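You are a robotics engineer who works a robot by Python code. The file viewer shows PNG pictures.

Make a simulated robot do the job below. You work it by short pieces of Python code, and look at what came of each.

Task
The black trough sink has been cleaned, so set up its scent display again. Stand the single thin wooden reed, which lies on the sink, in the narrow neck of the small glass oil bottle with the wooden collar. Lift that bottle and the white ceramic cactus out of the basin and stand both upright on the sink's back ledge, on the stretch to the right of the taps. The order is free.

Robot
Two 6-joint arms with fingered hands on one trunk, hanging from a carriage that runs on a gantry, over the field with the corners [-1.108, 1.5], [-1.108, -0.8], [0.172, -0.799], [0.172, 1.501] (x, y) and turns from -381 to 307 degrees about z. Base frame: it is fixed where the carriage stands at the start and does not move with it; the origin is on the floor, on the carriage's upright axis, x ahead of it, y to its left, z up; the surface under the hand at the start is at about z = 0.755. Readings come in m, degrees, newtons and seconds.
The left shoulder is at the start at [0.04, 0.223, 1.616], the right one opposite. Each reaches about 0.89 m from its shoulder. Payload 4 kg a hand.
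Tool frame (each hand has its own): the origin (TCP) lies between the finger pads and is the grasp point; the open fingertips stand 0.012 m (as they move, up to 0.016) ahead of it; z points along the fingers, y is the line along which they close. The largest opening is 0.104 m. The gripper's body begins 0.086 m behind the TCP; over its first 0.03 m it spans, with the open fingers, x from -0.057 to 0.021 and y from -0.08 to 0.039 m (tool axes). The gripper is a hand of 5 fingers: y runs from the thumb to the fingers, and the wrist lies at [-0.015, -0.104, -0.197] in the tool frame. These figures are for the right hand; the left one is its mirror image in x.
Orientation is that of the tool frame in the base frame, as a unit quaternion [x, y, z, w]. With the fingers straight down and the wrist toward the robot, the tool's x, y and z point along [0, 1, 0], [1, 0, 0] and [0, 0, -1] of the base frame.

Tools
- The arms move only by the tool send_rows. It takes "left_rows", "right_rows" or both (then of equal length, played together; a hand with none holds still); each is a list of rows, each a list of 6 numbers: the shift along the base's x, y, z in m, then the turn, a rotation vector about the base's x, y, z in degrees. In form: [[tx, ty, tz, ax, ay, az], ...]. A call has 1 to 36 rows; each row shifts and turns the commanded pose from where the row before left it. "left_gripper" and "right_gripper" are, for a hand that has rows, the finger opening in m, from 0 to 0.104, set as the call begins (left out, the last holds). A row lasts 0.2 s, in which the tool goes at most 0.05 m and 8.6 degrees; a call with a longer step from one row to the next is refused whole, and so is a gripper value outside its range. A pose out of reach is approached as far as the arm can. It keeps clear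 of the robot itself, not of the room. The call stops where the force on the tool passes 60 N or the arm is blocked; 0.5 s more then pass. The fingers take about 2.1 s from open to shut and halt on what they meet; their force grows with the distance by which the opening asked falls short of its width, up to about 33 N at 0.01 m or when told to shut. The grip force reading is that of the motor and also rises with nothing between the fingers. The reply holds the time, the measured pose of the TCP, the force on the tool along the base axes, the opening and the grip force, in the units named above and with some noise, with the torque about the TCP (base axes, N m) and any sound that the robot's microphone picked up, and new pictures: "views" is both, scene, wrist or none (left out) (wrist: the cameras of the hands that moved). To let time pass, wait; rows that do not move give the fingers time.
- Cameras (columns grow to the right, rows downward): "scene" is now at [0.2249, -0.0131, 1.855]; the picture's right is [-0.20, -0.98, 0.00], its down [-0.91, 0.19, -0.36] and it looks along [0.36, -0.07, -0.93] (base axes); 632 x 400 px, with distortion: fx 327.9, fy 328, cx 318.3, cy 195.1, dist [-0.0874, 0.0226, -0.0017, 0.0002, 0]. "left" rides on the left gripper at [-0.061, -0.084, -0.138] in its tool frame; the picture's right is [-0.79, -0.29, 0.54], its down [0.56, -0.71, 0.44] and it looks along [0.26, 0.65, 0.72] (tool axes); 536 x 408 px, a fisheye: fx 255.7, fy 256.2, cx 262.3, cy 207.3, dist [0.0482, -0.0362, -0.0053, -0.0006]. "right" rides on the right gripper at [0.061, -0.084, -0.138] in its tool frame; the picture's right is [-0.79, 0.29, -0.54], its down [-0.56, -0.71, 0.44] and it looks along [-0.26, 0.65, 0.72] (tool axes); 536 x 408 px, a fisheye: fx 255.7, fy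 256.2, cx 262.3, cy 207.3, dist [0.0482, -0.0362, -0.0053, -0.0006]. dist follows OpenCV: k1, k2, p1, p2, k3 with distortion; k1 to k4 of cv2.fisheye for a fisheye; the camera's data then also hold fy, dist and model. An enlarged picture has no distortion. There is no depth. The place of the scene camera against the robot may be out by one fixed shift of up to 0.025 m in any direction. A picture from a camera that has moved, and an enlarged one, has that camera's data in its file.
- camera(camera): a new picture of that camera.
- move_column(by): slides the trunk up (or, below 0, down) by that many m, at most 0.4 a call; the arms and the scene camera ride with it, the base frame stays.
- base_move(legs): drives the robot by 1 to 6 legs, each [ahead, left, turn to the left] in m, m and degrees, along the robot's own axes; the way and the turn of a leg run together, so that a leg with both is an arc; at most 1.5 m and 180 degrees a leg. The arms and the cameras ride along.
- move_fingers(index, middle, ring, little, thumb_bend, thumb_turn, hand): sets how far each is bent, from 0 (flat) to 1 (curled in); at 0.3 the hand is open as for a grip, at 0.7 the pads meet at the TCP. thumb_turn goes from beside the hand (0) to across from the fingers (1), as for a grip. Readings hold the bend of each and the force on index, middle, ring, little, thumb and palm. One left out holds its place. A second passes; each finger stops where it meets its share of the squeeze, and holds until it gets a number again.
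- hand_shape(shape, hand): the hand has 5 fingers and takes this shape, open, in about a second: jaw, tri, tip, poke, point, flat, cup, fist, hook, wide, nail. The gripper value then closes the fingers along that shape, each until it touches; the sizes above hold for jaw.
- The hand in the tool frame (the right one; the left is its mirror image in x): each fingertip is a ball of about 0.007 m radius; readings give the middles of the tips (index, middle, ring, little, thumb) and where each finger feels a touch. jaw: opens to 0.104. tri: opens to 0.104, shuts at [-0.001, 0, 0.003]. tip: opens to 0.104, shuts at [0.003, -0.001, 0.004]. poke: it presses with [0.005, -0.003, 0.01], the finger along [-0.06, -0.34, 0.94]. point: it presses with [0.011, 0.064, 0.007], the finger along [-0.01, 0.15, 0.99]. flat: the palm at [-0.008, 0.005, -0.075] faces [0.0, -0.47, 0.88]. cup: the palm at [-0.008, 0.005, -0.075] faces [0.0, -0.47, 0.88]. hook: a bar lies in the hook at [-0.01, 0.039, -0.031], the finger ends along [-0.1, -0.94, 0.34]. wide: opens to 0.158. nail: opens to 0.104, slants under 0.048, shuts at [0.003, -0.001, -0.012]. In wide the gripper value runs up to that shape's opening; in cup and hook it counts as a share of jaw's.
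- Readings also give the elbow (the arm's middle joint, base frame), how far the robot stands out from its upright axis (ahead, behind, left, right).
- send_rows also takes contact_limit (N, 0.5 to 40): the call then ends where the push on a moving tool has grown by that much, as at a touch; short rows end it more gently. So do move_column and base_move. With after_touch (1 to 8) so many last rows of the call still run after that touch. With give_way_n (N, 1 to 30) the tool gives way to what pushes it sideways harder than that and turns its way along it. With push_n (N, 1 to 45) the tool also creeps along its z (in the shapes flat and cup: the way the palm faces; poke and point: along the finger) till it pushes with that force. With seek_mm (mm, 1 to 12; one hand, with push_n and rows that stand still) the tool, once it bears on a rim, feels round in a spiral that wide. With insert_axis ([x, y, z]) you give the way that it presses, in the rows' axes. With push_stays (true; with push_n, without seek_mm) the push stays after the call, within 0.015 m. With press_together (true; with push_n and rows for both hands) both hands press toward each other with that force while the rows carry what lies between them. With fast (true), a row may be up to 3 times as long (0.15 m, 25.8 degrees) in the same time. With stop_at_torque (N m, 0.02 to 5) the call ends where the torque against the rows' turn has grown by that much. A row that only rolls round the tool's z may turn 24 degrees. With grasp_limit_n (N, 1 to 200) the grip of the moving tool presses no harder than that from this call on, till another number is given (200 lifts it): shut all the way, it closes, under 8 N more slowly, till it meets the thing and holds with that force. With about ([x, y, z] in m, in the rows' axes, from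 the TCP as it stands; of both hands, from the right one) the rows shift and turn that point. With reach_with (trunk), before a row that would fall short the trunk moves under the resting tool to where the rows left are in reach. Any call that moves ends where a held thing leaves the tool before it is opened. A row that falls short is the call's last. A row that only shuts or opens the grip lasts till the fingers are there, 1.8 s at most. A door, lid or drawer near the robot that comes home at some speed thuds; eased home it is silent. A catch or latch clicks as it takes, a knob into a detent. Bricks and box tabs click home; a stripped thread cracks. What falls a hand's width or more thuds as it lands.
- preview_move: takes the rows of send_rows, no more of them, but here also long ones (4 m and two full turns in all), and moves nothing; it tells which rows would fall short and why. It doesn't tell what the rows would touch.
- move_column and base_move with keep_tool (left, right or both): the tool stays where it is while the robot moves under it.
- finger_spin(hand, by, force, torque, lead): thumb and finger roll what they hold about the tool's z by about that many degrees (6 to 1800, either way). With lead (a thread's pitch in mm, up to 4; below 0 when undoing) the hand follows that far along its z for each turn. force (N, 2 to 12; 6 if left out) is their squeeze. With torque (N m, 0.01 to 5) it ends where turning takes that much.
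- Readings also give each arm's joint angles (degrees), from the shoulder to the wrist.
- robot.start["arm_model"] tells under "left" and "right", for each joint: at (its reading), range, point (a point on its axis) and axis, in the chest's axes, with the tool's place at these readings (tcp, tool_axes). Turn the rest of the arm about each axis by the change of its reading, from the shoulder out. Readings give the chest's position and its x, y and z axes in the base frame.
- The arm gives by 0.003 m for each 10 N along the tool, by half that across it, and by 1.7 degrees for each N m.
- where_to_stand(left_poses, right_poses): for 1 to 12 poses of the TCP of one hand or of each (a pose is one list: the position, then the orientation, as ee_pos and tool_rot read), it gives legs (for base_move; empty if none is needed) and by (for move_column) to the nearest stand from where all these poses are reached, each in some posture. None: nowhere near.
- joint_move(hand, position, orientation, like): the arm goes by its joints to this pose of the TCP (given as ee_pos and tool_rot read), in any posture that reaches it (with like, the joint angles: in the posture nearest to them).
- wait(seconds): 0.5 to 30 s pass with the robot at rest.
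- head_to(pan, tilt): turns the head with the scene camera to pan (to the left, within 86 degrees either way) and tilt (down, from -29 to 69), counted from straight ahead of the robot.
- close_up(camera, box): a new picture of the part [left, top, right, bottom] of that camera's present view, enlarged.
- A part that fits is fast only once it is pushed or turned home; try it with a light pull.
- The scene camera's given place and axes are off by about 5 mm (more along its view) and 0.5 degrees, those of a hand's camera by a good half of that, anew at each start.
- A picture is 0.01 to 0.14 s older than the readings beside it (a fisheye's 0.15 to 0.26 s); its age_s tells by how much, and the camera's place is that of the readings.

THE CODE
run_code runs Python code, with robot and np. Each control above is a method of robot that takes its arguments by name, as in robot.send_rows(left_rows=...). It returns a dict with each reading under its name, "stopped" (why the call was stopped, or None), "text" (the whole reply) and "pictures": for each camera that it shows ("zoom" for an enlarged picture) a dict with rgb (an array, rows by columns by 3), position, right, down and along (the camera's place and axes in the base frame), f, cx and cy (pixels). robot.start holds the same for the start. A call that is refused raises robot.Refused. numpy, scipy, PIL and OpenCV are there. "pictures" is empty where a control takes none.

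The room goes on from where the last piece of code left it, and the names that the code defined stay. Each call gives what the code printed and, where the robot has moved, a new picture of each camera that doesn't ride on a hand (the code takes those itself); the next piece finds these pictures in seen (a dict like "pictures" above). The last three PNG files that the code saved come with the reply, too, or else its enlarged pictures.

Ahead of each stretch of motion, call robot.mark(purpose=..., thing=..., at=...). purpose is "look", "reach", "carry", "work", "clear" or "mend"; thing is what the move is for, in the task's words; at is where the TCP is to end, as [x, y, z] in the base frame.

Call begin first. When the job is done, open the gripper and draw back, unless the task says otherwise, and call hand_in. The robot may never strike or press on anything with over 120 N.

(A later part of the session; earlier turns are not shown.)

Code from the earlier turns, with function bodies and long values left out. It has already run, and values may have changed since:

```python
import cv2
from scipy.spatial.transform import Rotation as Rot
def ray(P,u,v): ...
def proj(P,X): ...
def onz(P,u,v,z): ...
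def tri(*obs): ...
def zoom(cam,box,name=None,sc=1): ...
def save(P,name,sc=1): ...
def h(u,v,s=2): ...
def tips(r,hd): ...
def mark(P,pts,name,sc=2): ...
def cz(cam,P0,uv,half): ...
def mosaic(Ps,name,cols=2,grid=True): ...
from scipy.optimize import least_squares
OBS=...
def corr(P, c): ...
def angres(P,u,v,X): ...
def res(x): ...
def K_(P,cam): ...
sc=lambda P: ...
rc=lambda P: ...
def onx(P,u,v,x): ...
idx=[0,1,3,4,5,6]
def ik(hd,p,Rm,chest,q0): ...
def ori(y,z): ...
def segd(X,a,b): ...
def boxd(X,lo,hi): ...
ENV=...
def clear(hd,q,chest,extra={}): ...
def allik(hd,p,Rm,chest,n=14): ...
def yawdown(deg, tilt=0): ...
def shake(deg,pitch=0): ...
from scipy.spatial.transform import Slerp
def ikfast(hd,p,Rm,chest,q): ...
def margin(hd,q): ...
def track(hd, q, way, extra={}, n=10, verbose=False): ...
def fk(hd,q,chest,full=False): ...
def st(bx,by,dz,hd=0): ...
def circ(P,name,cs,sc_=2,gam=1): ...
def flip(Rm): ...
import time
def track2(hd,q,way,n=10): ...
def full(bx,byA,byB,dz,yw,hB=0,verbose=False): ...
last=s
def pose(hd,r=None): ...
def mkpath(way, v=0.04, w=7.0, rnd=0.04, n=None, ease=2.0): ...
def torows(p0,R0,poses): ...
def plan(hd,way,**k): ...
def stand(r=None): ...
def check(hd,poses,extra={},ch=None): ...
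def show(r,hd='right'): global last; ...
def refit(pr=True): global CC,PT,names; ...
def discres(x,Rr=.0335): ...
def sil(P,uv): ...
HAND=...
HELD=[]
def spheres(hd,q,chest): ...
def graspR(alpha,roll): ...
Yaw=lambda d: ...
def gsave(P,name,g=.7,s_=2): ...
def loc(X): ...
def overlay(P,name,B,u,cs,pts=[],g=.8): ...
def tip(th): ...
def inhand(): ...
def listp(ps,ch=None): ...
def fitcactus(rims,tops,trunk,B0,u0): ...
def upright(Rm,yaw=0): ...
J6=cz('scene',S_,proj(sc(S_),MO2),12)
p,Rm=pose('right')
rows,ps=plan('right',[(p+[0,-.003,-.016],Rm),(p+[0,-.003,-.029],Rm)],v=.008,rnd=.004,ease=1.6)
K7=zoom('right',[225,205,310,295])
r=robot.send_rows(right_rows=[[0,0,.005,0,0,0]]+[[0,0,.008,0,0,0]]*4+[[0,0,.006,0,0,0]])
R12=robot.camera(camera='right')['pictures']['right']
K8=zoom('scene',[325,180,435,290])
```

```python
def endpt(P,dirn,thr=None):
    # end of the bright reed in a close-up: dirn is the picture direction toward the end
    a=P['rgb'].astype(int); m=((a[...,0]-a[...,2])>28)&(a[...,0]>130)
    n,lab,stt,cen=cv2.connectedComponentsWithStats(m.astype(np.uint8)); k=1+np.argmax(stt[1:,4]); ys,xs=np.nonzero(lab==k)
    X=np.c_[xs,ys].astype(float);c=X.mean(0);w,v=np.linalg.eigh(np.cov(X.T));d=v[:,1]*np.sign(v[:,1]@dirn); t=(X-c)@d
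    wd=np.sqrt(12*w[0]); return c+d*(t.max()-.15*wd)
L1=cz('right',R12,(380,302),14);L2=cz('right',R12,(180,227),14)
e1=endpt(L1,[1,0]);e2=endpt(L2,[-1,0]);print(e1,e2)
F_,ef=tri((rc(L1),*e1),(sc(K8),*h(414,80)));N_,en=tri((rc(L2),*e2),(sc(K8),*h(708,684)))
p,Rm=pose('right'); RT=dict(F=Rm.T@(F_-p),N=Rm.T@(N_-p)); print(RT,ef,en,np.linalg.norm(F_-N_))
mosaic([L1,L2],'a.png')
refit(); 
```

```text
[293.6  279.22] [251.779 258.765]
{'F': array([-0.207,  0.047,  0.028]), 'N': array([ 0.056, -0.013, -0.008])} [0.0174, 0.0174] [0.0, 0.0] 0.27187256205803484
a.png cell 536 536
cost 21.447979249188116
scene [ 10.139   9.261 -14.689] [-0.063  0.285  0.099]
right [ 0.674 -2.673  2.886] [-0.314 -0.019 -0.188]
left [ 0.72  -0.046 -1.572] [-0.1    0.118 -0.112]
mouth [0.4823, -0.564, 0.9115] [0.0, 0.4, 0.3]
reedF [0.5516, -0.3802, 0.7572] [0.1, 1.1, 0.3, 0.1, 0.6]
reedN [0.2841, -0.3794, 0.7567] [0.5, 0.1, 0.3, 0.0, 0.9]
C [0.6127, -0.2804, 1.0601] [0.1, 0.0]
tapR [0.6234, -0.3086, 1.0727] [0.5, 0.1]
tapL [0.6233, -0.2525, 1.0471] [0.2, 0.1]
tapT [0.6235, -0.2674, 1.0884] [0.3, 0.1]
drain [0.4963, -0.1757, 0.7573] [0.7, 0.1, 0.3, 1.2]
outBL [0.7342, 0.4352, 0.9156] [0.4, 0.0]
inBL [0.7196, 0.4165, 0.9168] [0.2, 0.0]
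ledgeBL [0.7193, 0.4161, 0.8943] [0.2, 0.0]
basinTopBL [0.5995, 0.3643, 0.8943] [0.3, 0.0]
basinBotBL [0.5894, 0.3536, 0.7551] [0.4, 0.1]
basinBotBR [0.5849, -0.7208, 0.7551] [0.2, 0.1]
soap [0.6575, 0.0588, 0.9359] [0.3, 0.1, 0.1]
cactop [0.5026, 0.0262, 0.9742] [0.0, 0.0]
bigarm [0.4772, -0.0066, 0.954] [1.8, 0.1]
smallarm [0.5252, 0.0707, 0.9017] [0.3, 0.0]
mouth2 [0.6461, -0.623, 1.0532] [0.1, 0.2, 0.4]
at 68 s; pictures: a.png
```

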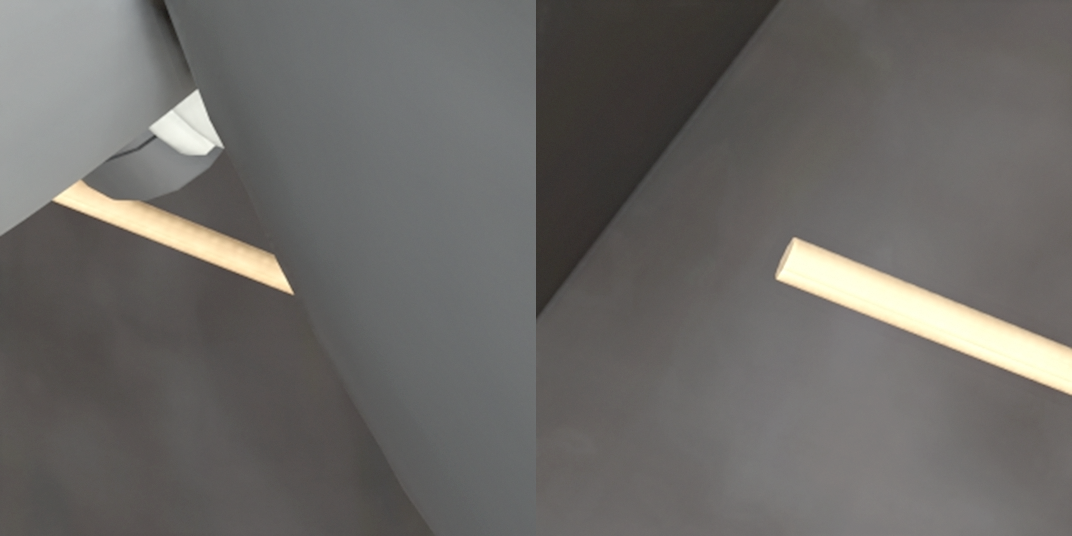

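```python
def reedline(Pa,a,Pb,b):
    o,d1=ray(Pa,*a);_,d2=ray(Pb,*b);n=np.cross(d1,d2);return o,n/np.linalg.norm(n)
def hit(P,uv,o,n):
    s0,d=ray(P,*uv);return s0+d*((o-s0)@n)/(d@n)
o,n=reedline(rc(L1),(282,273),rc(L2),(251,259))
F_=hit(sc(K8),h(414,80),o,n);N_,en=tri((rc(L2),251,259),(sc(K8),*h(708,684)))
RT=dict(F=Rm.T@(F_-p),N=Rm.T@(N_-p)); print(RT,en,np.linalg.norm(F_-N_))
ut=(RT['N']-RT['F']);ut/=np.linalg.norm(ut);print(ut,'at pinch',RT['F']+ut*(.002-RT['F'][0])/ut[0])
MO2=PT['mouth2'].copy()
# closed-pinch hand model
HAND[:]=[([.006,.003,-.012],.008),([.01,.03,-.022],.011),([.011,.04,-.05],.012),([0,-.009,-.013],.008),([0,-.035,-.022],.012),([0,-.037,-.05],.014),([0,-.025,-.075],.02)]+[([x,y,z],.012) for x in (-.01,-.031,-.047) for y,z in ((.028,-.03),(.0,-.03),(.028,-.065))]
def reedpose(yaw,lean,tip):
    # reed upright, top leaning toward the robot by lean; tool z heading yaw
    R0_=shake(yaw); u=R0_@ut; ax=np.cross(u,[0,0,1.]); Q=Rot.from_rotvec(ax/np.linalg.norm(ax)*np.arccos(u[2])).as_matrix()
    R_=Rot.from_euler('y',-lean,degrees=True).as_matrix()@Q@R0_
    return np.array(tip)-R_@RT['F'],R_
HELD[:]=[(RT['F']+ut*t,.002) for t in np.arange(0,.27,.022)]
cB=stand();qn=np.array(last['right_joint angles'])
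for yw in (45,55,62):
  for lean in (0,7):
    print(yw,lean)
    a=reedpose(yw,lean,MO2+[0,0,.012]);b=reedpose(yw,lean*.6,MO2+[.002,0,-.06]);c=reedpose(yw,0,MO2+[0,0,-.135])
    ENVs=dict(ENV);ENV.pop('bottle')
    track('right',qn,[(p,Rm,cB),([.35,-.42,.97],Rm,cB),(*a,cB),(*b,cB),(*c,cB)],verbose=True)
    ENV.update(ENVs)
```

```text
{'F': array([-0.207,  0.04 , -0.007]), 'N': array([ 0.056, -0.013, -0.008])} [0.0001, 0.0001] 0.26796316535704623
[ 0.98  -0.198 -0.002] at pinch [ 0.002 -0.002 -0.008]
45 0
   [ 0.35 -0.42  0.97] [ -6.  26.   0. 116.  64. -97. -70.] 18 0.0 (0.035, 'held', 'ledge') 85 34
   [ 0.653 -0.619  1.276] [ 13.  47.   0.  96.  57. -24.  90.] 27 0.0 (0.008, 'held', 'cactus') 20 188
   [ 0.655 -0.619  1.204] [ 12.  42.   0.  89.  69. -20.  72.] 49 0.0 (0.011, 'fing', 'mirror') 20 18
   [ 0.653 -0.619  1.129] [ 13.  39.   0.  78.  95. -19.  41.] 56 0.0 (0.018, 'fing', 'mirror') 18 31
45 7
   [ 0.35 -0.42  0.97] [ -6.  26.   0. 116.  64. -97. -70.] 18 0.0 (0.035, 'held', 'ledge') 85 34
   [ 0.627 -0.619  1.275] [  5.  49.   0.  98.  59. -11.  90.] 13 0.0 (0.009, 'held', 'cactus') 11 207
   [ 0.639 -0.619  1.204] [  8.  44.   0.  90.  80. -13.  63.] 46 0.0 (0.028, 'fing', 'mirror') 11 27
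   [ 0.653 -0.619  1.129] [ 13.  39.   0.  78.  95. -19.  41.] 55 0.0 (0.02, 'held', 'ledge') 14 22
55 0
   [ 0.35 -0.42  0.97] [ -6.  26.   0. 116.  64. -97. -70.] 18 0.0 (0.035, 'held', 'ledge') 85 34
   [ 0.652 -0.618  1.276] [ 17.  51.   0.  89.  92. -30.  60.] 26 0.0 (0.005, 'held', 'cactus') 30 152
   [ 0.654 -0.618  1.204] [ 17.  46.   0.  79. 102. -31.  42.] 56 0.0 (0.005, 'fing', 'mirror') 30 18
   [ 0.652 -0.618  1.129] [ 20.  41.   0.  65. 115. -35.  20.] 49 0.0 (0.014, 'fing', 'mirror') 31 22
55 7
   [ 0.35 -0.42  0.97] [ -6.  26.   0. 116.  64. -97. -70.] 18 0.0 (0.035, 'held', 'ledge') 85 34
   [ 0.626 -0.618  1.275] [ 10.  57.   0.  90. 117. -21.  38.] 23 0.0 (0.007, 'held', 'cactus') 21 140
   [ 0.639 -0.618  1.204] [ 14.  49.   0.  80. 117. -28.  29.] 47 0.0 (0.022, 'fing', 'mirror') 21 10
   [ 0.652 -0.618  1.129] [ 20.  41.   0.  65. 115. -35.  20.] 47 0.0 (0.02, 'held', 'ledge') 28 15
62 0
   [ 0.35 -0.42  0.97] [ -6.  26.   0. 116.  64. -97. -70.] 18 0.0 (0.035, 'held', 'ledge') 85 34
   [ 0.651 -0.617  1.276] [ 23.  51.   0.  80. 105. -40.  45.] 24 0.0 (0.003, 'fing', 'mirror') 40 134
   [ 0.653 -0.617  1.204] [ 24.  46.   0.  70. 111. -43.  31.] 53 0.0 (0.002, 'fing', 'mirror') 40 15
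   [ 0.651 -0.617  1.129] [ 27.  41.   0.  54. 118. -48.  13.] 46 0.0 (0.012, 'fing', 'mirror') 43 18
62 7
   [ 0.35 -0.42  0.97] [ -6.  26.   0. 116.  64. -97. -70.] 18 0.0 (0.035, 'held', 'ledge') 85 34
   [ 0.626 -0.617  1.275] [ 16.  56.   0.  82. 126. -34.  28.] 25 0.0 (0.006, 'held', 'cactus') 34 124
   [ 0.638 -0.617  1.204] [ 20.  48.   0.  71. 122. -40.  21.] 39 0.0 (0.019, 'fing', 'mirror') 34 11
   [ 0.651 -0.617  1.129] [ 27.  41.   0.  54. 118. -48.  13.] 42 0.0 (0.02, 'held', 'ledge') 41 17
at 68 s; pictures: none, as the robot has not moved
```

```python
YW,LEAN=57,6
uL=np.array([-np.sin(np.radians(LEAN)),0,np.cos(np.radians(LEAN))]); PV=MO2-[0,0,.015]
pa,Ra=reedpose(YW,LEAN,PV+uL*.033)
sl=Slerp([0,1],Rot.from_matrix([Rm,Ra]))
way=[([.345,-.405,.92],sl(.06).as_matrix()),([.40,-.52,1.12],sl(.45).as_matrix()),([.52,-.61,1.275],sl(.87).as_matrix()),(pa+[-.025,0,.01],Ra),(pa,Ra)]
rows,ps=plan('right',way,v=.032,w=6.5,rnd=.035,ease=3); check('right',ps)
q=qn.copy()
for p_,R_ in ps:
    q,_=ikfast('right',p_,R_,cB,q); print(p_,'tip',p_+R_@RT['F'],q.round(0),clear('right',q,cB)[0])
print(robot.preview_move(right_rows=rows)['text'])
```

```text
right 30 rows; margin -18 max step 23 err 0.0 (0.012, 'held', 'bottle') end q [ 12.  58.   0.  89. 117. -24.  39.]
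[ 0.341 -0.38   0.798] tip [ 0.549 -0.342  0.803] [ -2.   9.   0.  84.  47. -84. -95.] (0.039, 'held', 'ledge')
[ 0.342 -0.384  0.814] tip [ 0.55  -0.348  0.819] [ -3.  10.   0.  87.  49. -86. -92.] (0.038, 'held', 'ledge')
[ 0.343 -0.389  0.841] tip [ 0.551 -0.358  0.844] [ -4.  13.   0.  93.  52. -88. -87.] (0.037, 'held', 'ledge')
[ 0.344 -0.395  0.871] tip [ 0.553 -0.369  0.871] [ -5.  16.   0.  98.  56. -90. -82.] (0.035, 'held', 'ledge')
[ 0.345 -0.402  0.9  ] tip [ 0.555 -0.381  0.897] [ -6.  20.   0. 103.  62. -91. -76.] (0.033, 'held', 'ledge')
[ 0.348 -0.411  0.926] tip [ 0.558 -0.399  0.919] [ -6.  25.   0. 105.  69. -89. -71.] (0.037, 'held', 'ledge')
[ 0.353 -0.422  0.949] tip [ 0.563 -0.422  0.934] [ -6.  31.   0. 106.  78. -86. -66.] (0.045, 'held', 'ledge')
[ 0.359 -0.434  0.971] tip [ 0.568 -0.448  0.947] [ -6.  37.   0. 105.  87. -83. -62.] (0.051, 'held', 'cactus')
[ 0.365 -0.447  0.993] tip [ 0.571 -0.473  0.958] [ -6.  42.   0. 103.  96. -79. -59.] (0.045, 'held', 'cactus')
[ 0.371 -0.459  1.015] tip [ 0.573 -0.497  0.969] [ -6.  47.   0. 101. 104. -76. -57.] (0.047, 'held', 'cactus')
[ 0.377 -0.472  1.036] tip [ 0.574 -0.52   0.979] [ -6.  52.   0.  99. 113. -73. -56.] (0.056, 'held', 'cactus')
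[ 0.383 -0.484  1.058] tip [ 0.574 -0.542  0.989] [ -6.  56.   0.  97. 121. -71. -54.] (0.065, 'held', 'cactus')
[ 0.389 -0.497  1.08 ] tip [ 0.572 -0.562  0.998] [ -7.  60.   0.  95. 129. -69. -54.] (0.065, 'held', 'bottle')
[ 0.395 -0.509  1.101] tip [ 0.57  -0.581  1.007] [ -7.  64.   0.  93. 136. -67. -53.] (0.058, 'held', 'bottle')
[ 0.403 -0.521  1.121] tip [ 0.568 -0.597  1.014] [ -8.  66.   0.  91. 143. -66. -51.] (0.055, 'held', 'bottle')
[ 0.414 -0.531  1.138] tip [ 0.568 -0.611  1.019] [ -7.  68.   0.  88. 148. -65. -49.] (0.054, 'held', 'bottle')
[ 0.426 -0.54   1.154] tip [ 0.57  -0.621  1.023] [ -7.  69.   0.  87. 152. -64. -46.] (0.052, 'held', 'bottle')
[ 0.438 -0.549  1.169] tip [ 0.57  -0.631  1.027] [ -7.  69.   0.  85. 156. -62. -43.] (0.052, 'held', 'bottle')
[ 0.45  -0.558  1.185] tip [ 0.57  -0.638  1.031] [ -7.  71.   0.  84. 160. -60. -40.] (0.053, 'held', 'bottle')
[ 0.462 -0.567  1.201] tip [ 0.57  -0.644  1.037] [ -7.  72.   0.  83. 164. -57. -37.] (0.054, 'held', 'bottle')
[ 0.475 -0.576  1.216] tip [ 0.569 -0.649  1.043] [ -7.  73.   0.  83. 168. -54. -34.] (0.056, 'held', 'bottle')
[ 0.487 -0.585  1.232] tip [ 0.569 -0.652  1.05 ] [ -8.  75.   0.  83. 173. -51. -32.] (0.059, 'held', 'bottle')
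[ 0.499 -0.594  1.248] tip [ 0.569 -0.653  1.058] [ -9.  77.   0.  83. 177. -47. -29.] (0.061, 'held', 'bottle')
[ 0.512 -0.603  1.263] tip [ 0.569 -0.653  1.066] [ -9.  79.   0.  83. 182. -43. -26.] (0.063, 'held', 'bottle')
[ 0.53  -0.609  1.274] tip [ 0.576 -0.649  1.072] [ -8.  79.   0.  84. 181. -38. -21.] (0.059, 'held', 'bottle')
[ 0.553 -0.613  1.282] tip [ 0.588 -0.642  1.076] [ -3.  76.   0.  86. 173. -31.  -9.] (0.049, 'held', 'bottle')
[ 0.58  -0.615  1.286] tip [ 0.605 -0.632  1.077] [  2.  71.   0.  89. 156. -24.   8.] (0.036, 'held', 'bottle')
[ 0.604 -0.617  1.287] tip [ 0.622 -0.625  1.077] [  6.  65.   0.  91. 133. -21.  29.] (0.025, 'held', 'bottle')
[ 0.62  -0.617  1.284] tip [ 0.636 -0.623  1.074] [ 10.  60.   0.  90. 120. -23.  38.] (0.016, 'held', 'bottle')
[ 0.626 -0.617  1.281] tip [ 0.643 -0.623  1.071] [ 12.  58.   0.  89. 117. -24.  39.] (0.012, 'held', 'bottle')
right hand would fall short: row 21, 22, 23, 24 (row 21: joint 4 at its end (1 is at the shoulder); short by 0.016 m and 5.0 degrees; another posture of the arm reaches the last pose; with reach_with the robot looks for a place from which the rows are in reach)
right fingertips at the last pose, as now bent (base frame): [[0.623, -0.629, 1.287], [0.593, -0.662, 1.269], [0.585, -0.665, 1.252], [0.58, -0.666, 1.236], [0.612, -0.624, 1.282]]
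at 68 s; pictures: scene
```

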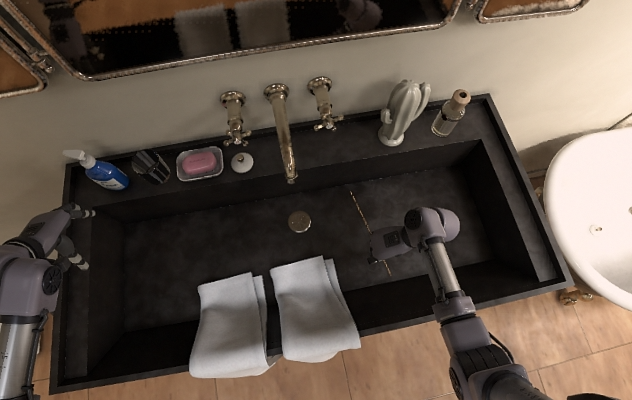

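```python
from scipy.optimize import minimize
YW=60; pa,Ra=reedpose(YW,LEAN,PV+uL*.033); sl=Slerp([0,1],Rot.from_matrix([Rm,Ra]))
qa,_=ikfast('right',pa,Ra,cB,[12,58,0,89,117,-24,39]); print(qa)
q0,_=ikfast('right',p,Rm,cB,qn)
# joint-space Bezier from here to there; two inner control points are free
HS=np.array([c for c,_ in HELD][::2])
ENVk=[ENV[k] for k in ('cactus','bottle','ledge','tapR','mirror','spout')]
def bez(x,ts):
    c1=q0+(qa-q0)/3;c2=q0+2*(qa-q0)/3;c1=c1.copy();c2=c2.copy();c1[idx]+=x[:6];c2[idx]+=x[6:]
    return [(1-t)**3*q0+3*t*(1-t)**2*c1+3*t*t*(1-t)*c2+t**3*qa for t in ts]
ts=np.linspace(0,1,17)
def cost(x):
    Q=bez(x,ts);out=list(x*.02);pp=[]
    for t,q in zip(ts,Q):
        p_,R_=fk('right',q,cB);pp.append(p_); need=min(.04,.012+(1-t)*.2)
        X=[p_+R_@c for c in HS]; dmin=min(f(a) for a in X for f in ENVk)
        out+=[max(0,need-dmin)*300,max(0,.8-X[0][2])*300,max(0,q[4]-148)*.3,max(0,q[5]+26)*.3,max(0,q[1]-68)*.3,max(0,-108-q[5])*.3,max(0,2-q[1])*.3,max(0,p_[2]-1.295)*300]
    pp=np.array(pp);out+=list(np.linalg.norm(np.diff(pp,axis=0),axis=1)*15)
    return np.array(out)
t0=time.time();so=least_squares(cost,np.zeros(12),x_scale=10,max_nfev=25,diff_step=None); print(time.time()-t0,so.cost,so.x)
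for q in bez(so.x,ts):
    p_,R_=fk('right',q,cB); print(p_,'tip',p_+R_@RT['F'],q.round(0),clear('right',q,cB)[0])
```

```text
[ 14.369  57.392   0.     85.493 121.648 -29.735  34.048]
6.697492837905884 3.8541093293943565 [-14.597   6.396  15.533   9.931 -13.74    4.496  -8.574  23.409   2.606  -0.462  -5.896   7.883]
[ 0.341 -0.379  0.791] tip [ 0.548 -0.339  0.797] [ -2.   8.   0.  82.  46. -83. -96.] (0.04, 'held', 'ledge')
[ 0.339 -0.397  0.805] tip [ 0.55  -0.387  0.8  ] [ -3.  13.   0.  85.  52. -82. -87.] (0.038, 'held', 'ledge')
[ 0.341 -0.416  0.822] tip [ 0.55  -0.434  0.804] [ -4.  17.   0.  87.  58. -80. -78.] (0.038, 'held', 'ledge')
[ 0.346 -0.436  0.84 ] tip [ 0.55  -0.481  0.81 ] [ -5.  22.   0.  89.  64. -79. -69.] (0.038, 'held', 'ledge')
[ 0.356 -0.456  0.861] tip [ 0.55  -0.526  0.817] [ -5.  27.   0.  90.  69. -76. -61.] (0.038, 'held', 'ledge')
[ 0.369 -0.476  0.883] tip [ 0.549 -0.57   0.827] [ -5.  31.   0.  91.  74. -74. -52.] (0.039, 'held', 'ledge')
[ 0.386 -0.495  0.907] tip [ 0.549 -0.611  0.84 ] [ -4.  36.   0.  91.  78. -71. -43.] (0.039, 'held', 'ledge')
[ 0.406 -0.513  0.935] tip [ 0.548 -0.648  0.855] [ -4.  40.   0.  91.  83. -67. -35.] (0.04, 'held', 'ledge')
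[ 0.43  -0.531  0.964] tip [ 0.549 -0.679  0.872] [ -2.  44.   0.  91.  87. -64. -26.] (0.039, 'held', 'ledge')
[ 0.455 -0.547  0.997] tip [ 0.55  -0.703  0.892] [ -1.  48.   0.  90.  91. -60. -18.] (0.015, 'held', 'sideR')
[ 0.483 -0.561  1.032] tip [ 0.553 -0.72   0.912] [  1.  51.   0.  89.  96. -56. -10.] (-0.002, 'held', 'sideR')
[ 0.51  -0.575  1.07 ] tip [ 0.559 -0.727  0.933] [  3.  54.   0.  89. 100. -52.  -2.] (0.011, 'held', 'sideR')
[ 0.538 -0.587  1.111] tip [ 0.569 -0.726  0.955] [  5.  56.   0.  88. 104. -47.   5.] (0.033, 'held', 'sideR')
[ 0.564 -0.597  1.154] tip [ 0.582 -0.714  0.979] [  7.  57.   0.  87. 108. -43.  13.] (0.057, 'held', 'sideR')
[ 0.587 -0.606  1.197] tip [ 0.599 -0.693  1.005] [  9.  58.   0.  86. 112. -39.  20.] (0.049, 'held', 'bottle')
[ 0.608 -0.613  1.24 ] tip [ 0.62  -0.662  1.035] [ 12.  58.   0.  86. 117. -34.  27.] (0.022, 'held', 'bottle')
[ 0.626 -0.617  1.281] tip [ 0.643 -0.623  1.071] [ 14.  57.   0.  85. 122. -30.  34.] (0.012, 'held', 'bottle')
at 68 s; pictures: none, as the robot has not moved
```

```python
ENVk=[ENV[k] for k in ('cactus','bottle','ledge','tapR','mirror','sideR')]
ppre=pa+[-.045,0,.006]; qa_final=qa.copy(); qa,_=ikfast('right',ppre,Ra,cB,qa); print(qa)
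def cost(x):
    Q=bez(x,ts);out=list(x*.02);pp=[];tp=[]
    for t,q in zip(ts,Q):
        p_,R_=fk('right',q,cB);pp.append(p_); X=[p_+R_@c for c in HS]; tp.append(X[0]); dmin=min(f(a) for a in X for f in ENVk)
        out+=[max(0,.04-dmin)*300,max(0,.797-X[0][2])*300,max(0,q[4]-150)*.3,max(0,q[5]+24)*.3,max(0,q[1]-70)*.3,max(0,-108-q[5])*.3,max(0,2-q[1])*.3,max(0,p_[2]-1.295)*300]
    out+=list(np.linalg.norm(np.diff(np.array(pp),axis=0),axis=1)*15)+list(np.linalg.norm(np.diff(np.array(tp),axis=0),axis=1)*25)
    return np.array(out)
so=least_squares(cost,np.zeros(12),x_scale=10,max_nfev=40); print(so.cost,so.x)
way=[fk('right',q,cB) for q in bez(so.x,np.linspace(0,1,13))[1:]]+[(pa,Ra)]
rows,ps=plan('right',way,v=.032,w=6.5,rnd=.03,ease=3); check('right',ps)
q=qn.copy()
for p_,R_ in ps:
    q,_=ikfast('right',p_,R_,cB,q); print(p_,'tip',p_+R_@RT['F'],q.round(0),clear('right',q,cB)[0])
print(robot.preview_move(right_rows=rows)['text'])
```

```text
[  1.432  71.217   0.     89.917 154.285 -23.123  13.606]
7.631063834117749 [-11.657   0.221  18.748  19.835 -22.348  10.601  -2.128  10.138  11.628  14.34  -10.927   8.523]
right 27 rows; margin 12 max step 14 err 0.0001 (0.012, 'held', 'bottle') end q [ 14.  57.   0.  85. 122. -30.  34.]
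[ 0.341 -0.379  0.794] tip [ 0.548 -0.343  0.799] [ -2.   9.   0.  83.  47. -83. -95.] (0.04, 'held', 'ledge')
[ 0.34  -0.378  0.803] tip [ 0.549 -0.352  0.804] [ -3.  10.   0.  84.  51. -83. -92.] (0.039, 'held', 'ledge')
[ 0.338 -0.378  0.816] tip [ 0.549 -0.366  0.811] [ -4.  13.   0.  86.  57. -83. -87.] (0.039, 'held', 'ledge')
[ 0.338 -0.378  0.834] tip [ 0.549 -0.382  0.819] [ -4.  16.   0.  88.  63. -83. -81.] (0.039, 'held', 'ledge')
[ 0.34  -0.379  0.854] tip [ 0.549 -0.397  0.829] [ -5.  19.   0.  90.  70. -82. -75.] (0.039, 'held', 'ledge')
[ 0.343 -0.382  0.875] tip [ 0.549 -0.413  0.838] [ -6.  22.   0.  92.  76. -81. -69.] (0.039, 'held', 'ledge')
[ 0.349 -0.385  0.899] tip [ 0.549 -0.428  0.848] [ -6.  25.   0.  93.  83. -79. -63.] (0.039, 'held', 'ledge')
[ 0.355 -0.39   0.924] tip [ 0.549 -0.443  0.859] [ -6.  29.   0.  95.  89. -77. -57.] (0.039, 'held', 'ledge')
[ 0.364 -0.396  0.949] tip [ 0.549 -0.457  0.869] [ -6.  32.   0.  96.  95. -75. -52.] (0.039, 'held', 'ledge')
[ 0.374 -0.403  0.975] tip [ 0.55  -0.471  0.881] [ -6.  36.   0.  96. 101. -72. -46.] (0.038, 'held', 'ledge')
[ 0.386 -0.411  1.001] tip [ 0.551 -0.485  0.892] [ -6.  39.   0.  97. 106. -69. -41.] (0.037, 'held', 'ledge')
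[ 0.4   -0.42   1.027] tip [ 0.552 -0.499  0.905] [ -5.  43.   0.  97. 112. -66. -35.] (0.037, 'held', 'ledge')
[ 0.414 -0.43   1.053] tip [ 0.553 -0.512  0.917] [ -5.  46.   0.  97. 116. -63. -30.] (0.04, 'held', 'ledge')
[ 0.43  -0.441  1.078] tip [ 0.555 -0.525  0.93 ] [ -4.  49.   0.  97. 121. -60. -26.] (0.047, 'held', 'ledge')
[ 0.446 -0.452  1.102] tip [ 0.557 -0.536  0.944] [ -4.  52.   0.  97. 125. -56. -21.] (0.056, 'held', 'ledge')
[ 0.462 -0.465  1.125] tip [ 0.559 -0.548  0.957] [ -3.  55.   0.  96. 129. -53. -17.] (0.066, 'held', 'ledge')
[ 0.478 -0.479  1.148] tip [ 0.562 -0.558  0.971] [ -3.  57.   0.  96. 133. -49. -13.] (0.074, 'held', 'bottle')
[ 0.495 -0.495  1.17 ] tip [ 0.566 -0.568  0.985] [ -2.  60.   0.  95. 136. -46.  -9.] (0.065, 'held', 'bottle')
[ 0.511 -0.511  1.191] tip [ 0.569 -0.578  1.   ] [ -1.  62.   0.  95. 140. -42.  -5.] (0.058, 'held', 'bottle')
[ 0.526 -0.529  1.211] tip [ 0.574 -0.587  1.015] [ -1.  64.   0.  94. 143. -39.  -2.] (0.054, 'held', 'bottle')
[ 0.541 -0.548  1.231] tip [ 0.579 -0.596  1.029] [ -0.  66.   0.  93. 146. -35.   2.] (0.048, 'held', 'bottle')
[ 0.555 -0.568  1.25 ] tip [ 0.584 -0.605  1.044] [  0.  68.   0.  92. 149. -31.   5.] (0.041, 'held', 'bottle')
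[ 0.567 -0.59   1.267] tip [ 0.59  -0.613  1.059] [  1.  70.   0.  91. 152. -28.   9.] (0.037, 'held', 'bottle')
[ 0.581 -0.608  1.28 ] tip [ 0.6  -0.62  1.07] [  3.  69.   0.  90. 149. -25.  15.] (0.034, 'held', 'bottle')
[ 0.601 -0.617  1.284] tip [ 0.618 -0.623  1.074] [  8.  64.   0.  89. 135. -25.  27.] (0.024, 'held', 'bottle')
[ 0.619 -0.617  1.282] tip [ 0.635 -0.623  1.072] [ 12.  59.   0.  87. 125. -28.  33.] (0.015, 'held', 'bottle')
[ 0.626 -0.617  1.281] tip [ 0.643 -0.623  1.071] [ 14.  57.   0.  85. 122. -30.  34.] (0.012, 'held', 'bottle')
every row is in reach
right fingertips at the last pose, as now bent (base frame): [[0.624, -0.629, 1.287], [0.595, -0.664, 1.27], [0.588, -0.667, 1.253], [0.582, -0.669, 1.237], [0.612, -0.625, 1.282]]
at 68 s; pictures: scene
```

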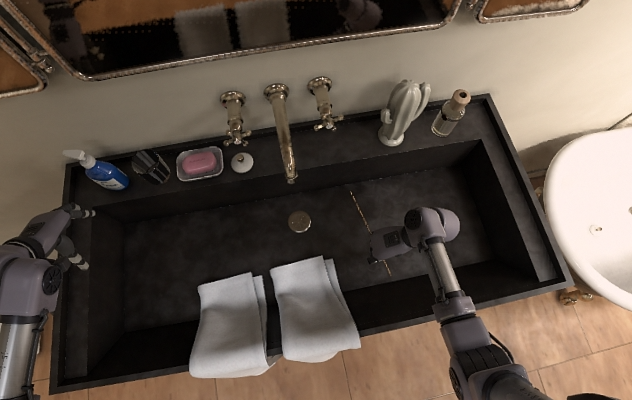

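```python
robot.mark(purpose='carry',thing='thin wooden reed',at=[round(float(v),3) for v in pa])
r=robot.send_rows(right_rows=rows); show(r); print(r['right_fingertips'])
p,Rm=pose('right'); Fp=p+Rm@RT['F'];Np=p+Rm@RT['N']; print('tip',Fp,'mouth',MO2)
R13=robot.camera(camera='right')['pictures']['right']; mark(rc(R13),[Fp,Np,MO2],'a.png')
S_=robot.camera(camera='scene')['pictures']['scene']; N1=cz('scene',S_,proj(sc(S_),MO2+[0,0,.03]),22); mark(sc(N1),[Fp,MO2,Fp+.05*Rm@ut],'b.png')
```

```text
stopped None t 74.2
  ee_pos [0.6271, -0.6162, 1.2824]
  tool_rot [0.615, 0.315, 0.604, -0.397]
  ft_force [0.0, 0.0, 0.2]
  wrist_torque [0.02, 0.0, 0.03]
  opening 0.0
  grip_force 4.9
  shape nail
  bend [0.76, 0.99, 1.0, 1.0, 0.54, 1.0]
  finger forces [3.0, 0.0, 0.1, 0.0, 3.1, 0.0]
  joint angles [14.6, 57.1, 0.0, 85.9, 120.5, -29.8, 35.0]
  base [0.0019, -0.1524, 0.5] [0.003, -0.1533, 1.4479]
  | right_touch: [[0.0007, -0.0009, -0.0072], -, -, -, [0.001, -0.0048, -0.0068]]
  | right joints allow a turn about the tool's z of: [100.0, 0.0]
[[0.0056, 0.0026, -0.012], [-0.0102, -0.0033, -0.0568], [-0.0267, -0.0055, -0.0637], [-0.0427, -0.008, -0.0691], [0.0011, -0.0092, -0.0142]]
tip [ 0.643 -0.623  1.072] mouth [ 0.646 -0.623  1.053]
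at 74 s; pictures: scene, a.png, b.png
```

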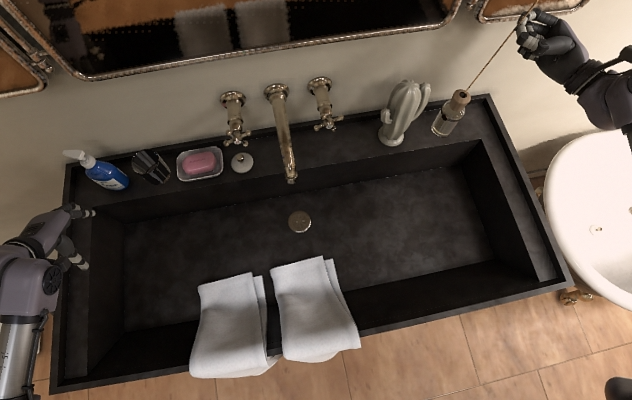

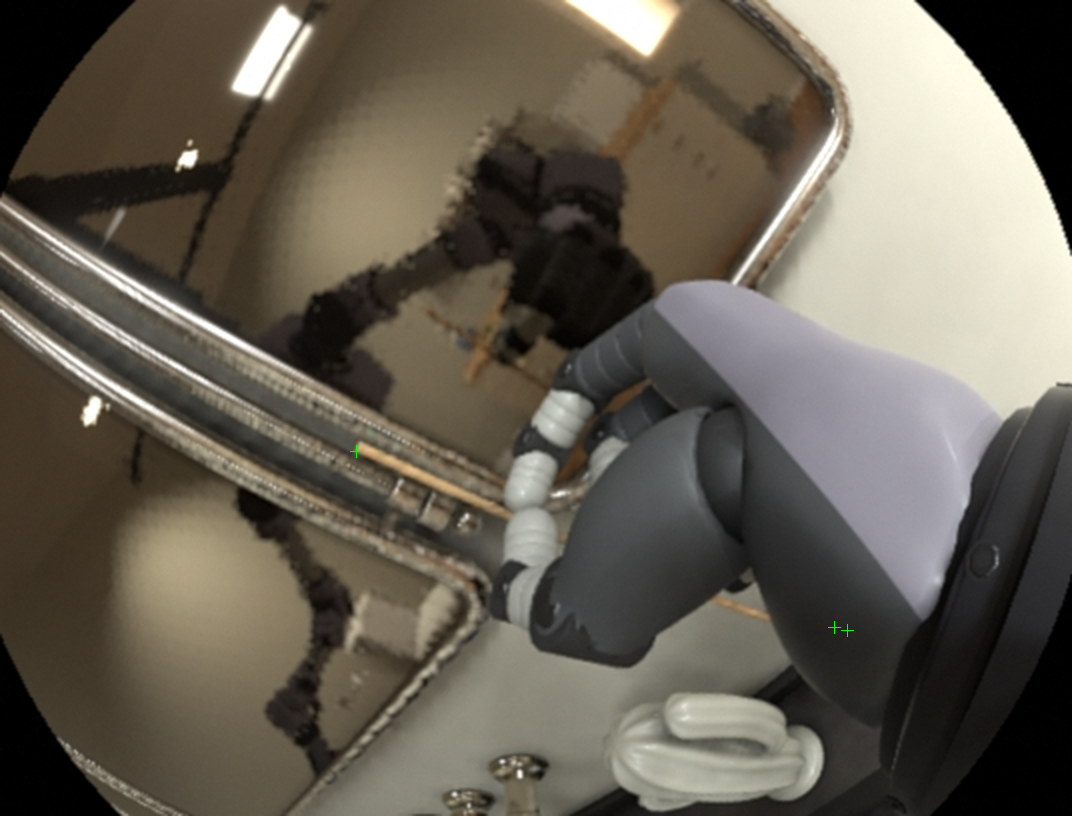

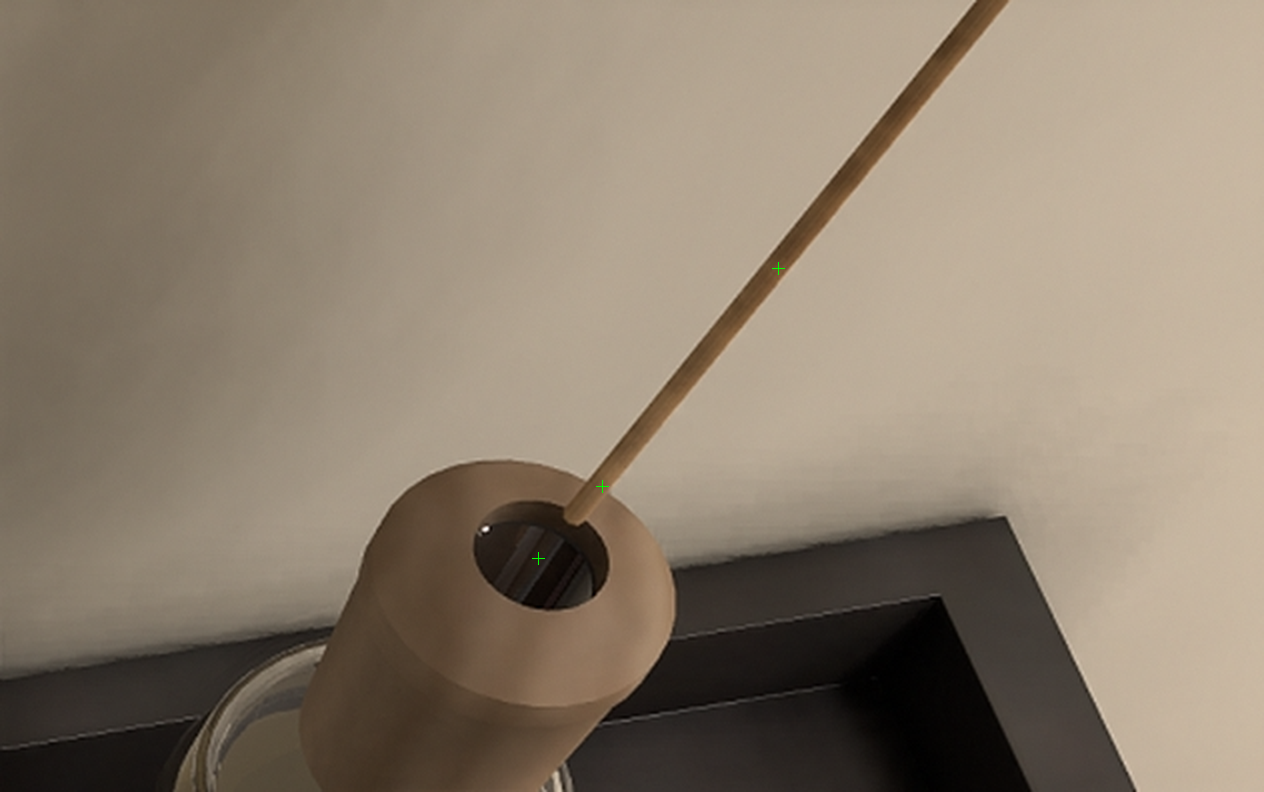

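```python
L1=cz('right',R13,(372,304),14);L2=cz('right',R13,(186,228),14)
N2=zoom('scene',[500,0,560,40])
mosaic([L1,L2,N2],'a.png')
```

```text
a.png cell 632 536
at 74 s; pictures: a.png
```

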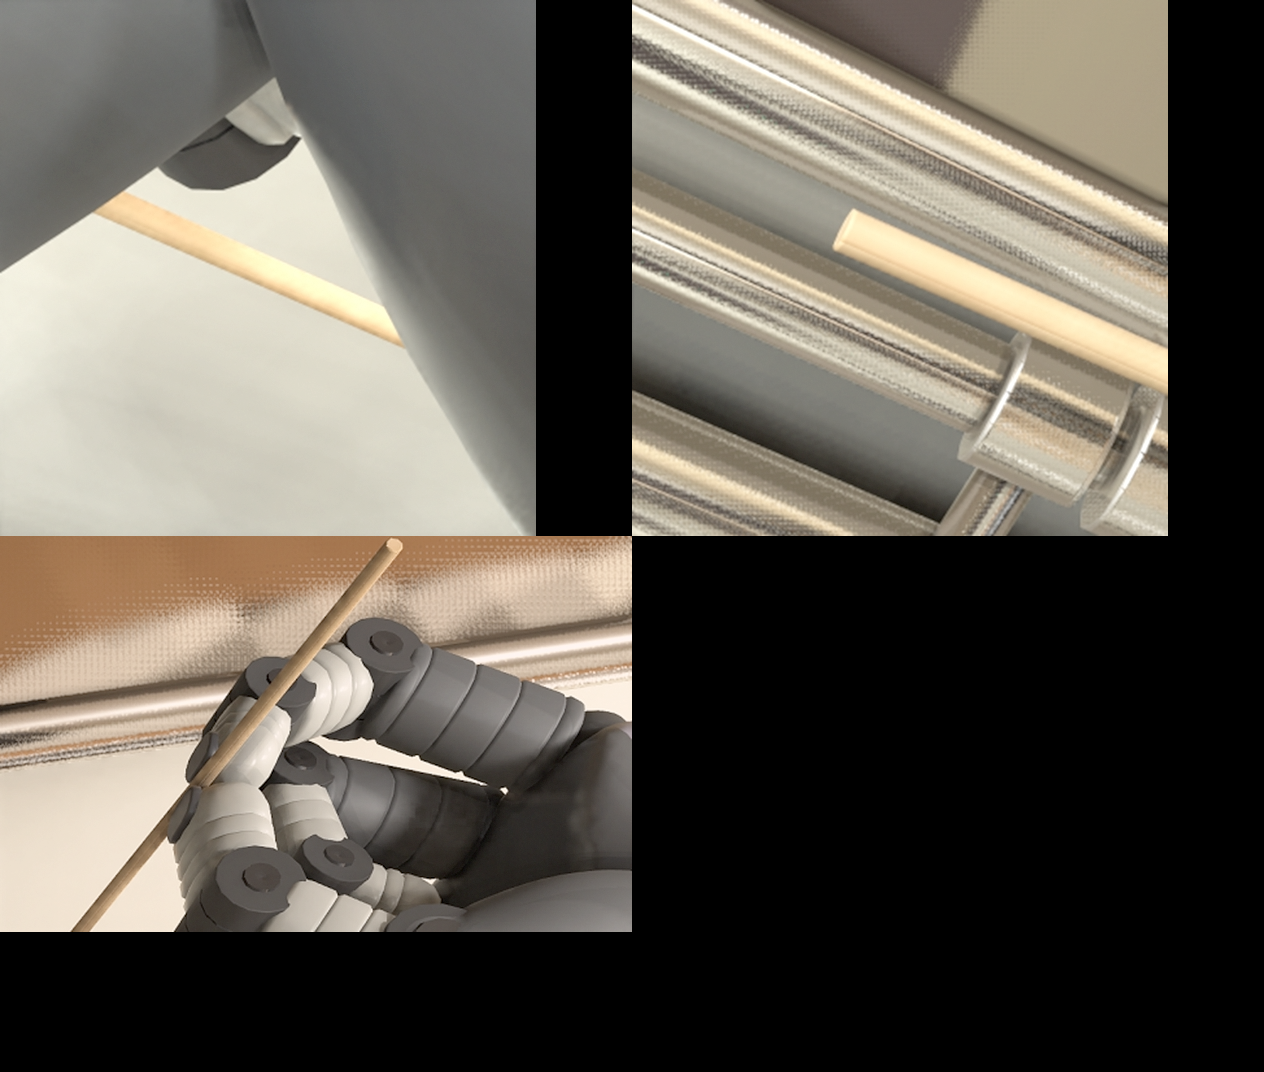

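```python
o,n=reedline(rc(L1),(392,324),rc(L2),(845-632,230))
F_=hit(sc(N1),h(573,517),o,n);N_,en=tri((rc(L2),845-632,230),(sc(N2),394,546-536))
print('tip',F_.round(4).tolist(),'top',N_.tolist(),en,'len',np.linalg.norm(F_-N_))
# tip on the scene ray at the reed's known length from the top
s0,d=ray(sc(N1),*h(573,517)); b=d@(s0-N_);c=(s0-N_)@(s0-N_)-.268**2; F2=s0+d*(-b+np.sqrt(b*b-c)); print('by length',F2.round(4).tolist())
u_=(N_-F_)/np.linalg.norm(N_-F_); print('u',u_)
Ms=onz(sc(N1),*h(541,555),MO2[2]); print('mouth by this picture',Ms.round(4).tolist())
for z in (MO2[2],MO2[2]-.04): print('line at',z,(F_+u_*(z-F_[2])/u_[2]-Ms)[:2].round(4).tolist())
print(Rm.T@(F_-p),Rm.T@(N_-p),RT)
```

```text
tip [0.6392, -0.6171, 1.0721] top [0.6162, -0.6232, 1.3385] [0.0002, 0.0002] len 0.2674706243919093
by length [0.6396, -0.6175, 1.0716]
u [-0.086 -0.023  0.996]
mouth by this picture [0.6466, -0.6235, 1.0532]
line at 1.053247280553416 [-0.0057, 0.0069]
line at 1.013247280553416 [-0.0023, 0.0078]
[-0.208  0.034 -0.004] [ 0.056 -0.012 -0.009] {'F': array([-0.207,  0.04 , -0.007]), 'N': array([ 0.056, -0.013, -0.008])}
at 74 s; pictures: none, as the robot has not moved
```

```python
RT=dict(F=Rm.T@((F_+F2)/2-p),N=Rm.T@(N_-p)); ut=RT['N']-RT['F'];ut/=np.linalg.norm(ut); uw=Rm@ut
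Ft=p+Rm@RT['F']; PV=np.array([Ms[0],Ms[1],MO2[2]-.018])
pin=lambda depth: PV+uw*(.018-depth)-Rm@RT['F']   # TCP for a tip that deep under the mouth
rows,ps=plan('right',[(pin(-.011),Rm),(pin(.022),Rm)],v=.007,rnd=.003,ease=1.8); check('right',ps)
robot.mark(purpose='work',thing='thin wooden reed',at=[round(float(v),3) for v in pin(.135)])
r=robot.send_rows(right_rows=rows); show(r)
p,Rm=pose('right'); Fp=p+Rm@RT['F'];Np=p+Rm@RT['N']; print('tip',Fp,'mouth',Ms)
R13=robot.camera(camera='right')['pictures']['right']; mark(rc(R13),[Fp,Np,MO2,Fp+.1*Rm@ut],'a.png')
S_=robot.camera(camera='scene')['pictures']['scene']; N1=cz('scene',S_,proj(sc(S_),MO2+[0,0,.01]),22); mark(sc(N1),[Fp,Ms,Fp+.05*Rm@ut,Fp+.09*Rm@ut],'b.png')
```

```text
right 9 rows; margin 41 max step 2 err 0.0001 (-0.017, 'held', 'bottle') end q [ 18.  52.   0.  77. 123. -35.  26.]
stopped None t 76.2
  ee_pos [0.6345, -0.6233, 1.2408]
  tool_rot [0.615, 0.313, 0.606, -0.396]
  ft_force [0.2, 0.9, -0.8]
  wrist_torque [-0.01, 0.01, -0.04]
  opening 0.0
  grip_force 5.3
  shape nail
  bend [0.76, 0.99, 1.0, 1.0, 0.54, 1.0]
  finger forces [3.1, 0.1, 0.0, 0.1, 3.1, 0.0]
  joint angles [17.3, 52.4, 0.0, 77.6, 123.2, -34.6, 25.8]
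  base [0.0019, -0.1524, 0.5] [0.003, -0.1532, 1.4479]
  | right_touch: [[0.0024, -0.0004, -0.0076], -, -, -, [0.0008, -0.0039, -0.0068]]
  | right joints allow a turn about the tool's z of: [90.0, -50.0]
tip [ 0.647 -0.624  1.03 ] mouth [ 0.647 -0.624  1.053]
at 76 s; pictures: scene, a.png, b.png
```

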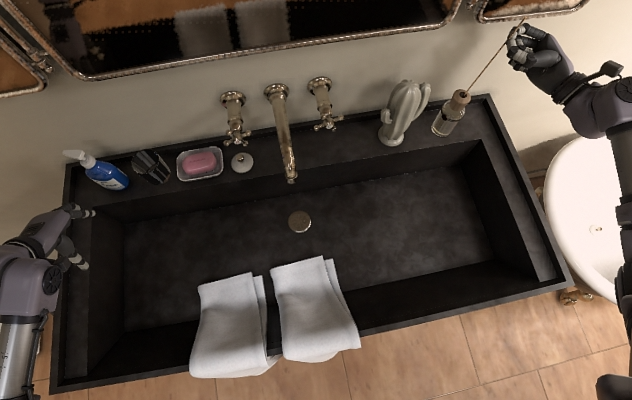

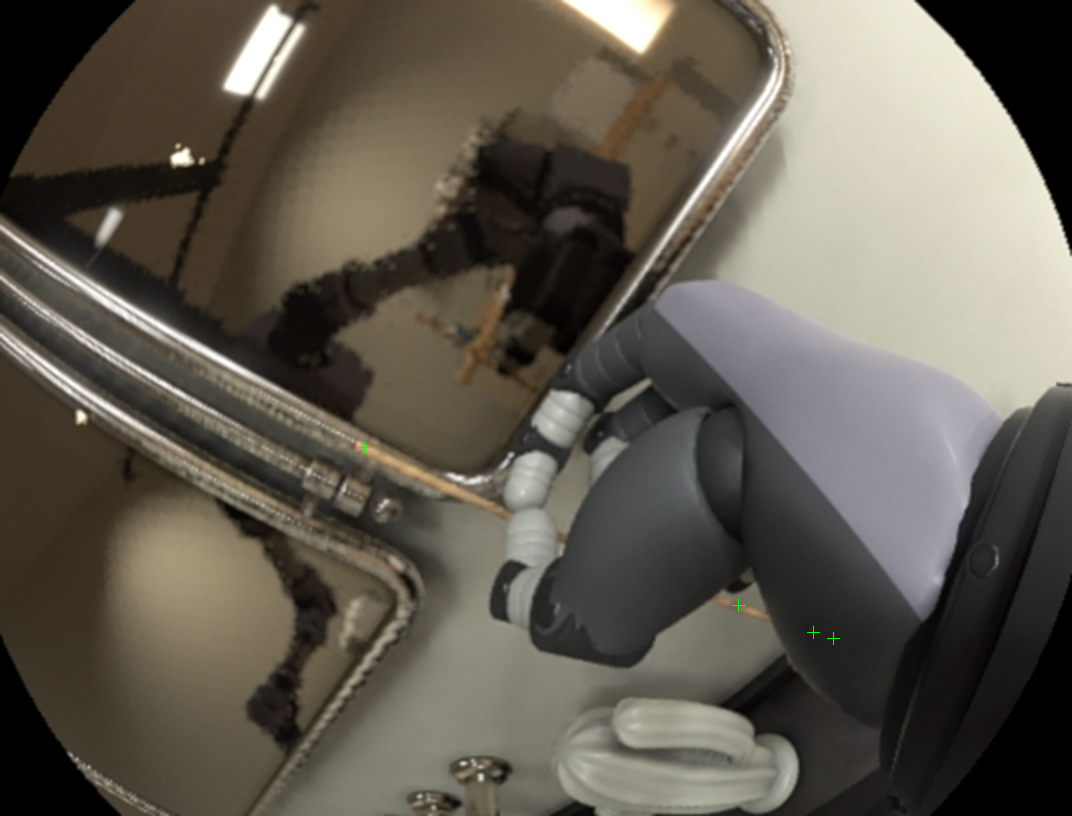

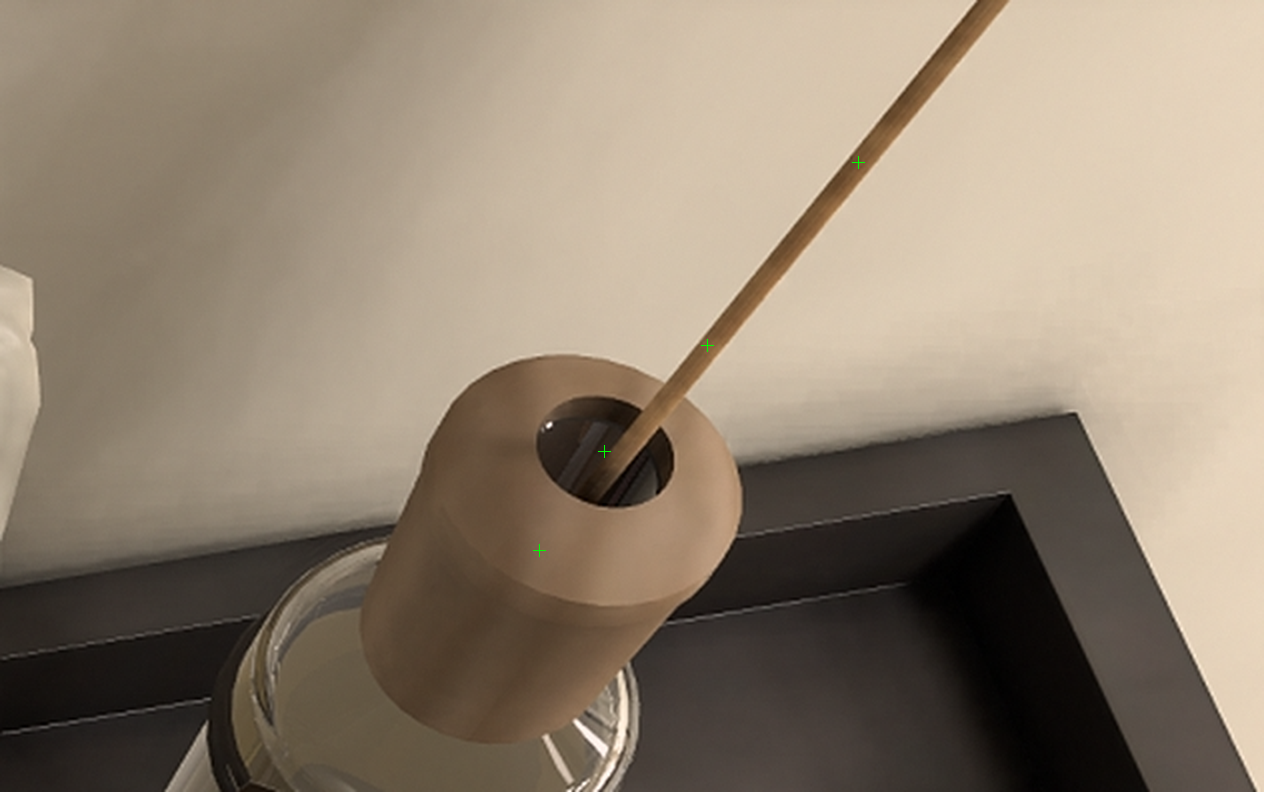

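```python
p,Rm=pose('right'); uw=Rm@ut
HELD[:]=[]
rows,ps=plan('right',[(pin(.133)+[.0005,.0005,0],Rm)],v=.013,ease=2.5); check('right',ps)
pe=ps[-1][0]; print(pe,'lowest hand point',min((pe+Rm@np.array(c))[2]-r_ for c,r_ in HAND), (pe+Rm@np.array([-.058,.03,-.03]))[2])
r=robot.send_rows(right_rows=rows); show(r)
p,Rm=pose('right'); Fp=p+Rm@RT['F'];Np=p+Rm@RT['N']; print('tip',Fp)
R13=robot.camera(camera='right')['pictures']['right']; mark(rc(R13),[Fp,Np,MO2,Fp+.1*Rm@ut],'a.png')
S_=robot.camera(camera='scene')['pictures']['scene']; N1=cz('scene',S_,proj(sc(S_),MO2+[0,0,.0]),48); mark(sc(N1),[Fp,Ms,Np],'b.png')
```

```text
right 11 rows; margin 35 max step 4 err 0.0001 (0.02, 'fing', 'mirror') end q [ 26.  41.   0.  52. 129. -47.   2.]
[ 0.645 -0.62   1.131] lowest hand point 1.066477096636326 1.0690129708112788
stopped None t 78.7
  ee_pos [0.6457, -0.6199, 1.1314]
  tool_rot [0.615, 0.313, 0.606, -0.396]
  ft_force [0.5, -0.5, -0.4]
  wrist_torque [-0.03, 0.0, 0.0]
  opening 0.0
  grip_force 4.5
  shape nail
  bend [0.76, 0.99, 1.0, 1.0, 0.54, 1.0]
  finger forces [3.0, 0.1, 0.0, 0.0, 3.2, 0.0]
  joint angles [25.4, 41.5, 0.0, 52.5, 128.7, -46.9, 2.4]
  base [0.0019, -0.1524, 0.5] [0.003, -0.1533, 1.4479]
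  | right_touch: [[0.0031, -0.0013, -0.0069], -, -, -, [0.0012, -0.0045, -0.0071]]
  | right joints allow a turn about the tool's z of: [70.0, -20.0]
tip [ 0.658 -0.621  0.921]
at 79 s; pictures: scene, a.png, b.png
```

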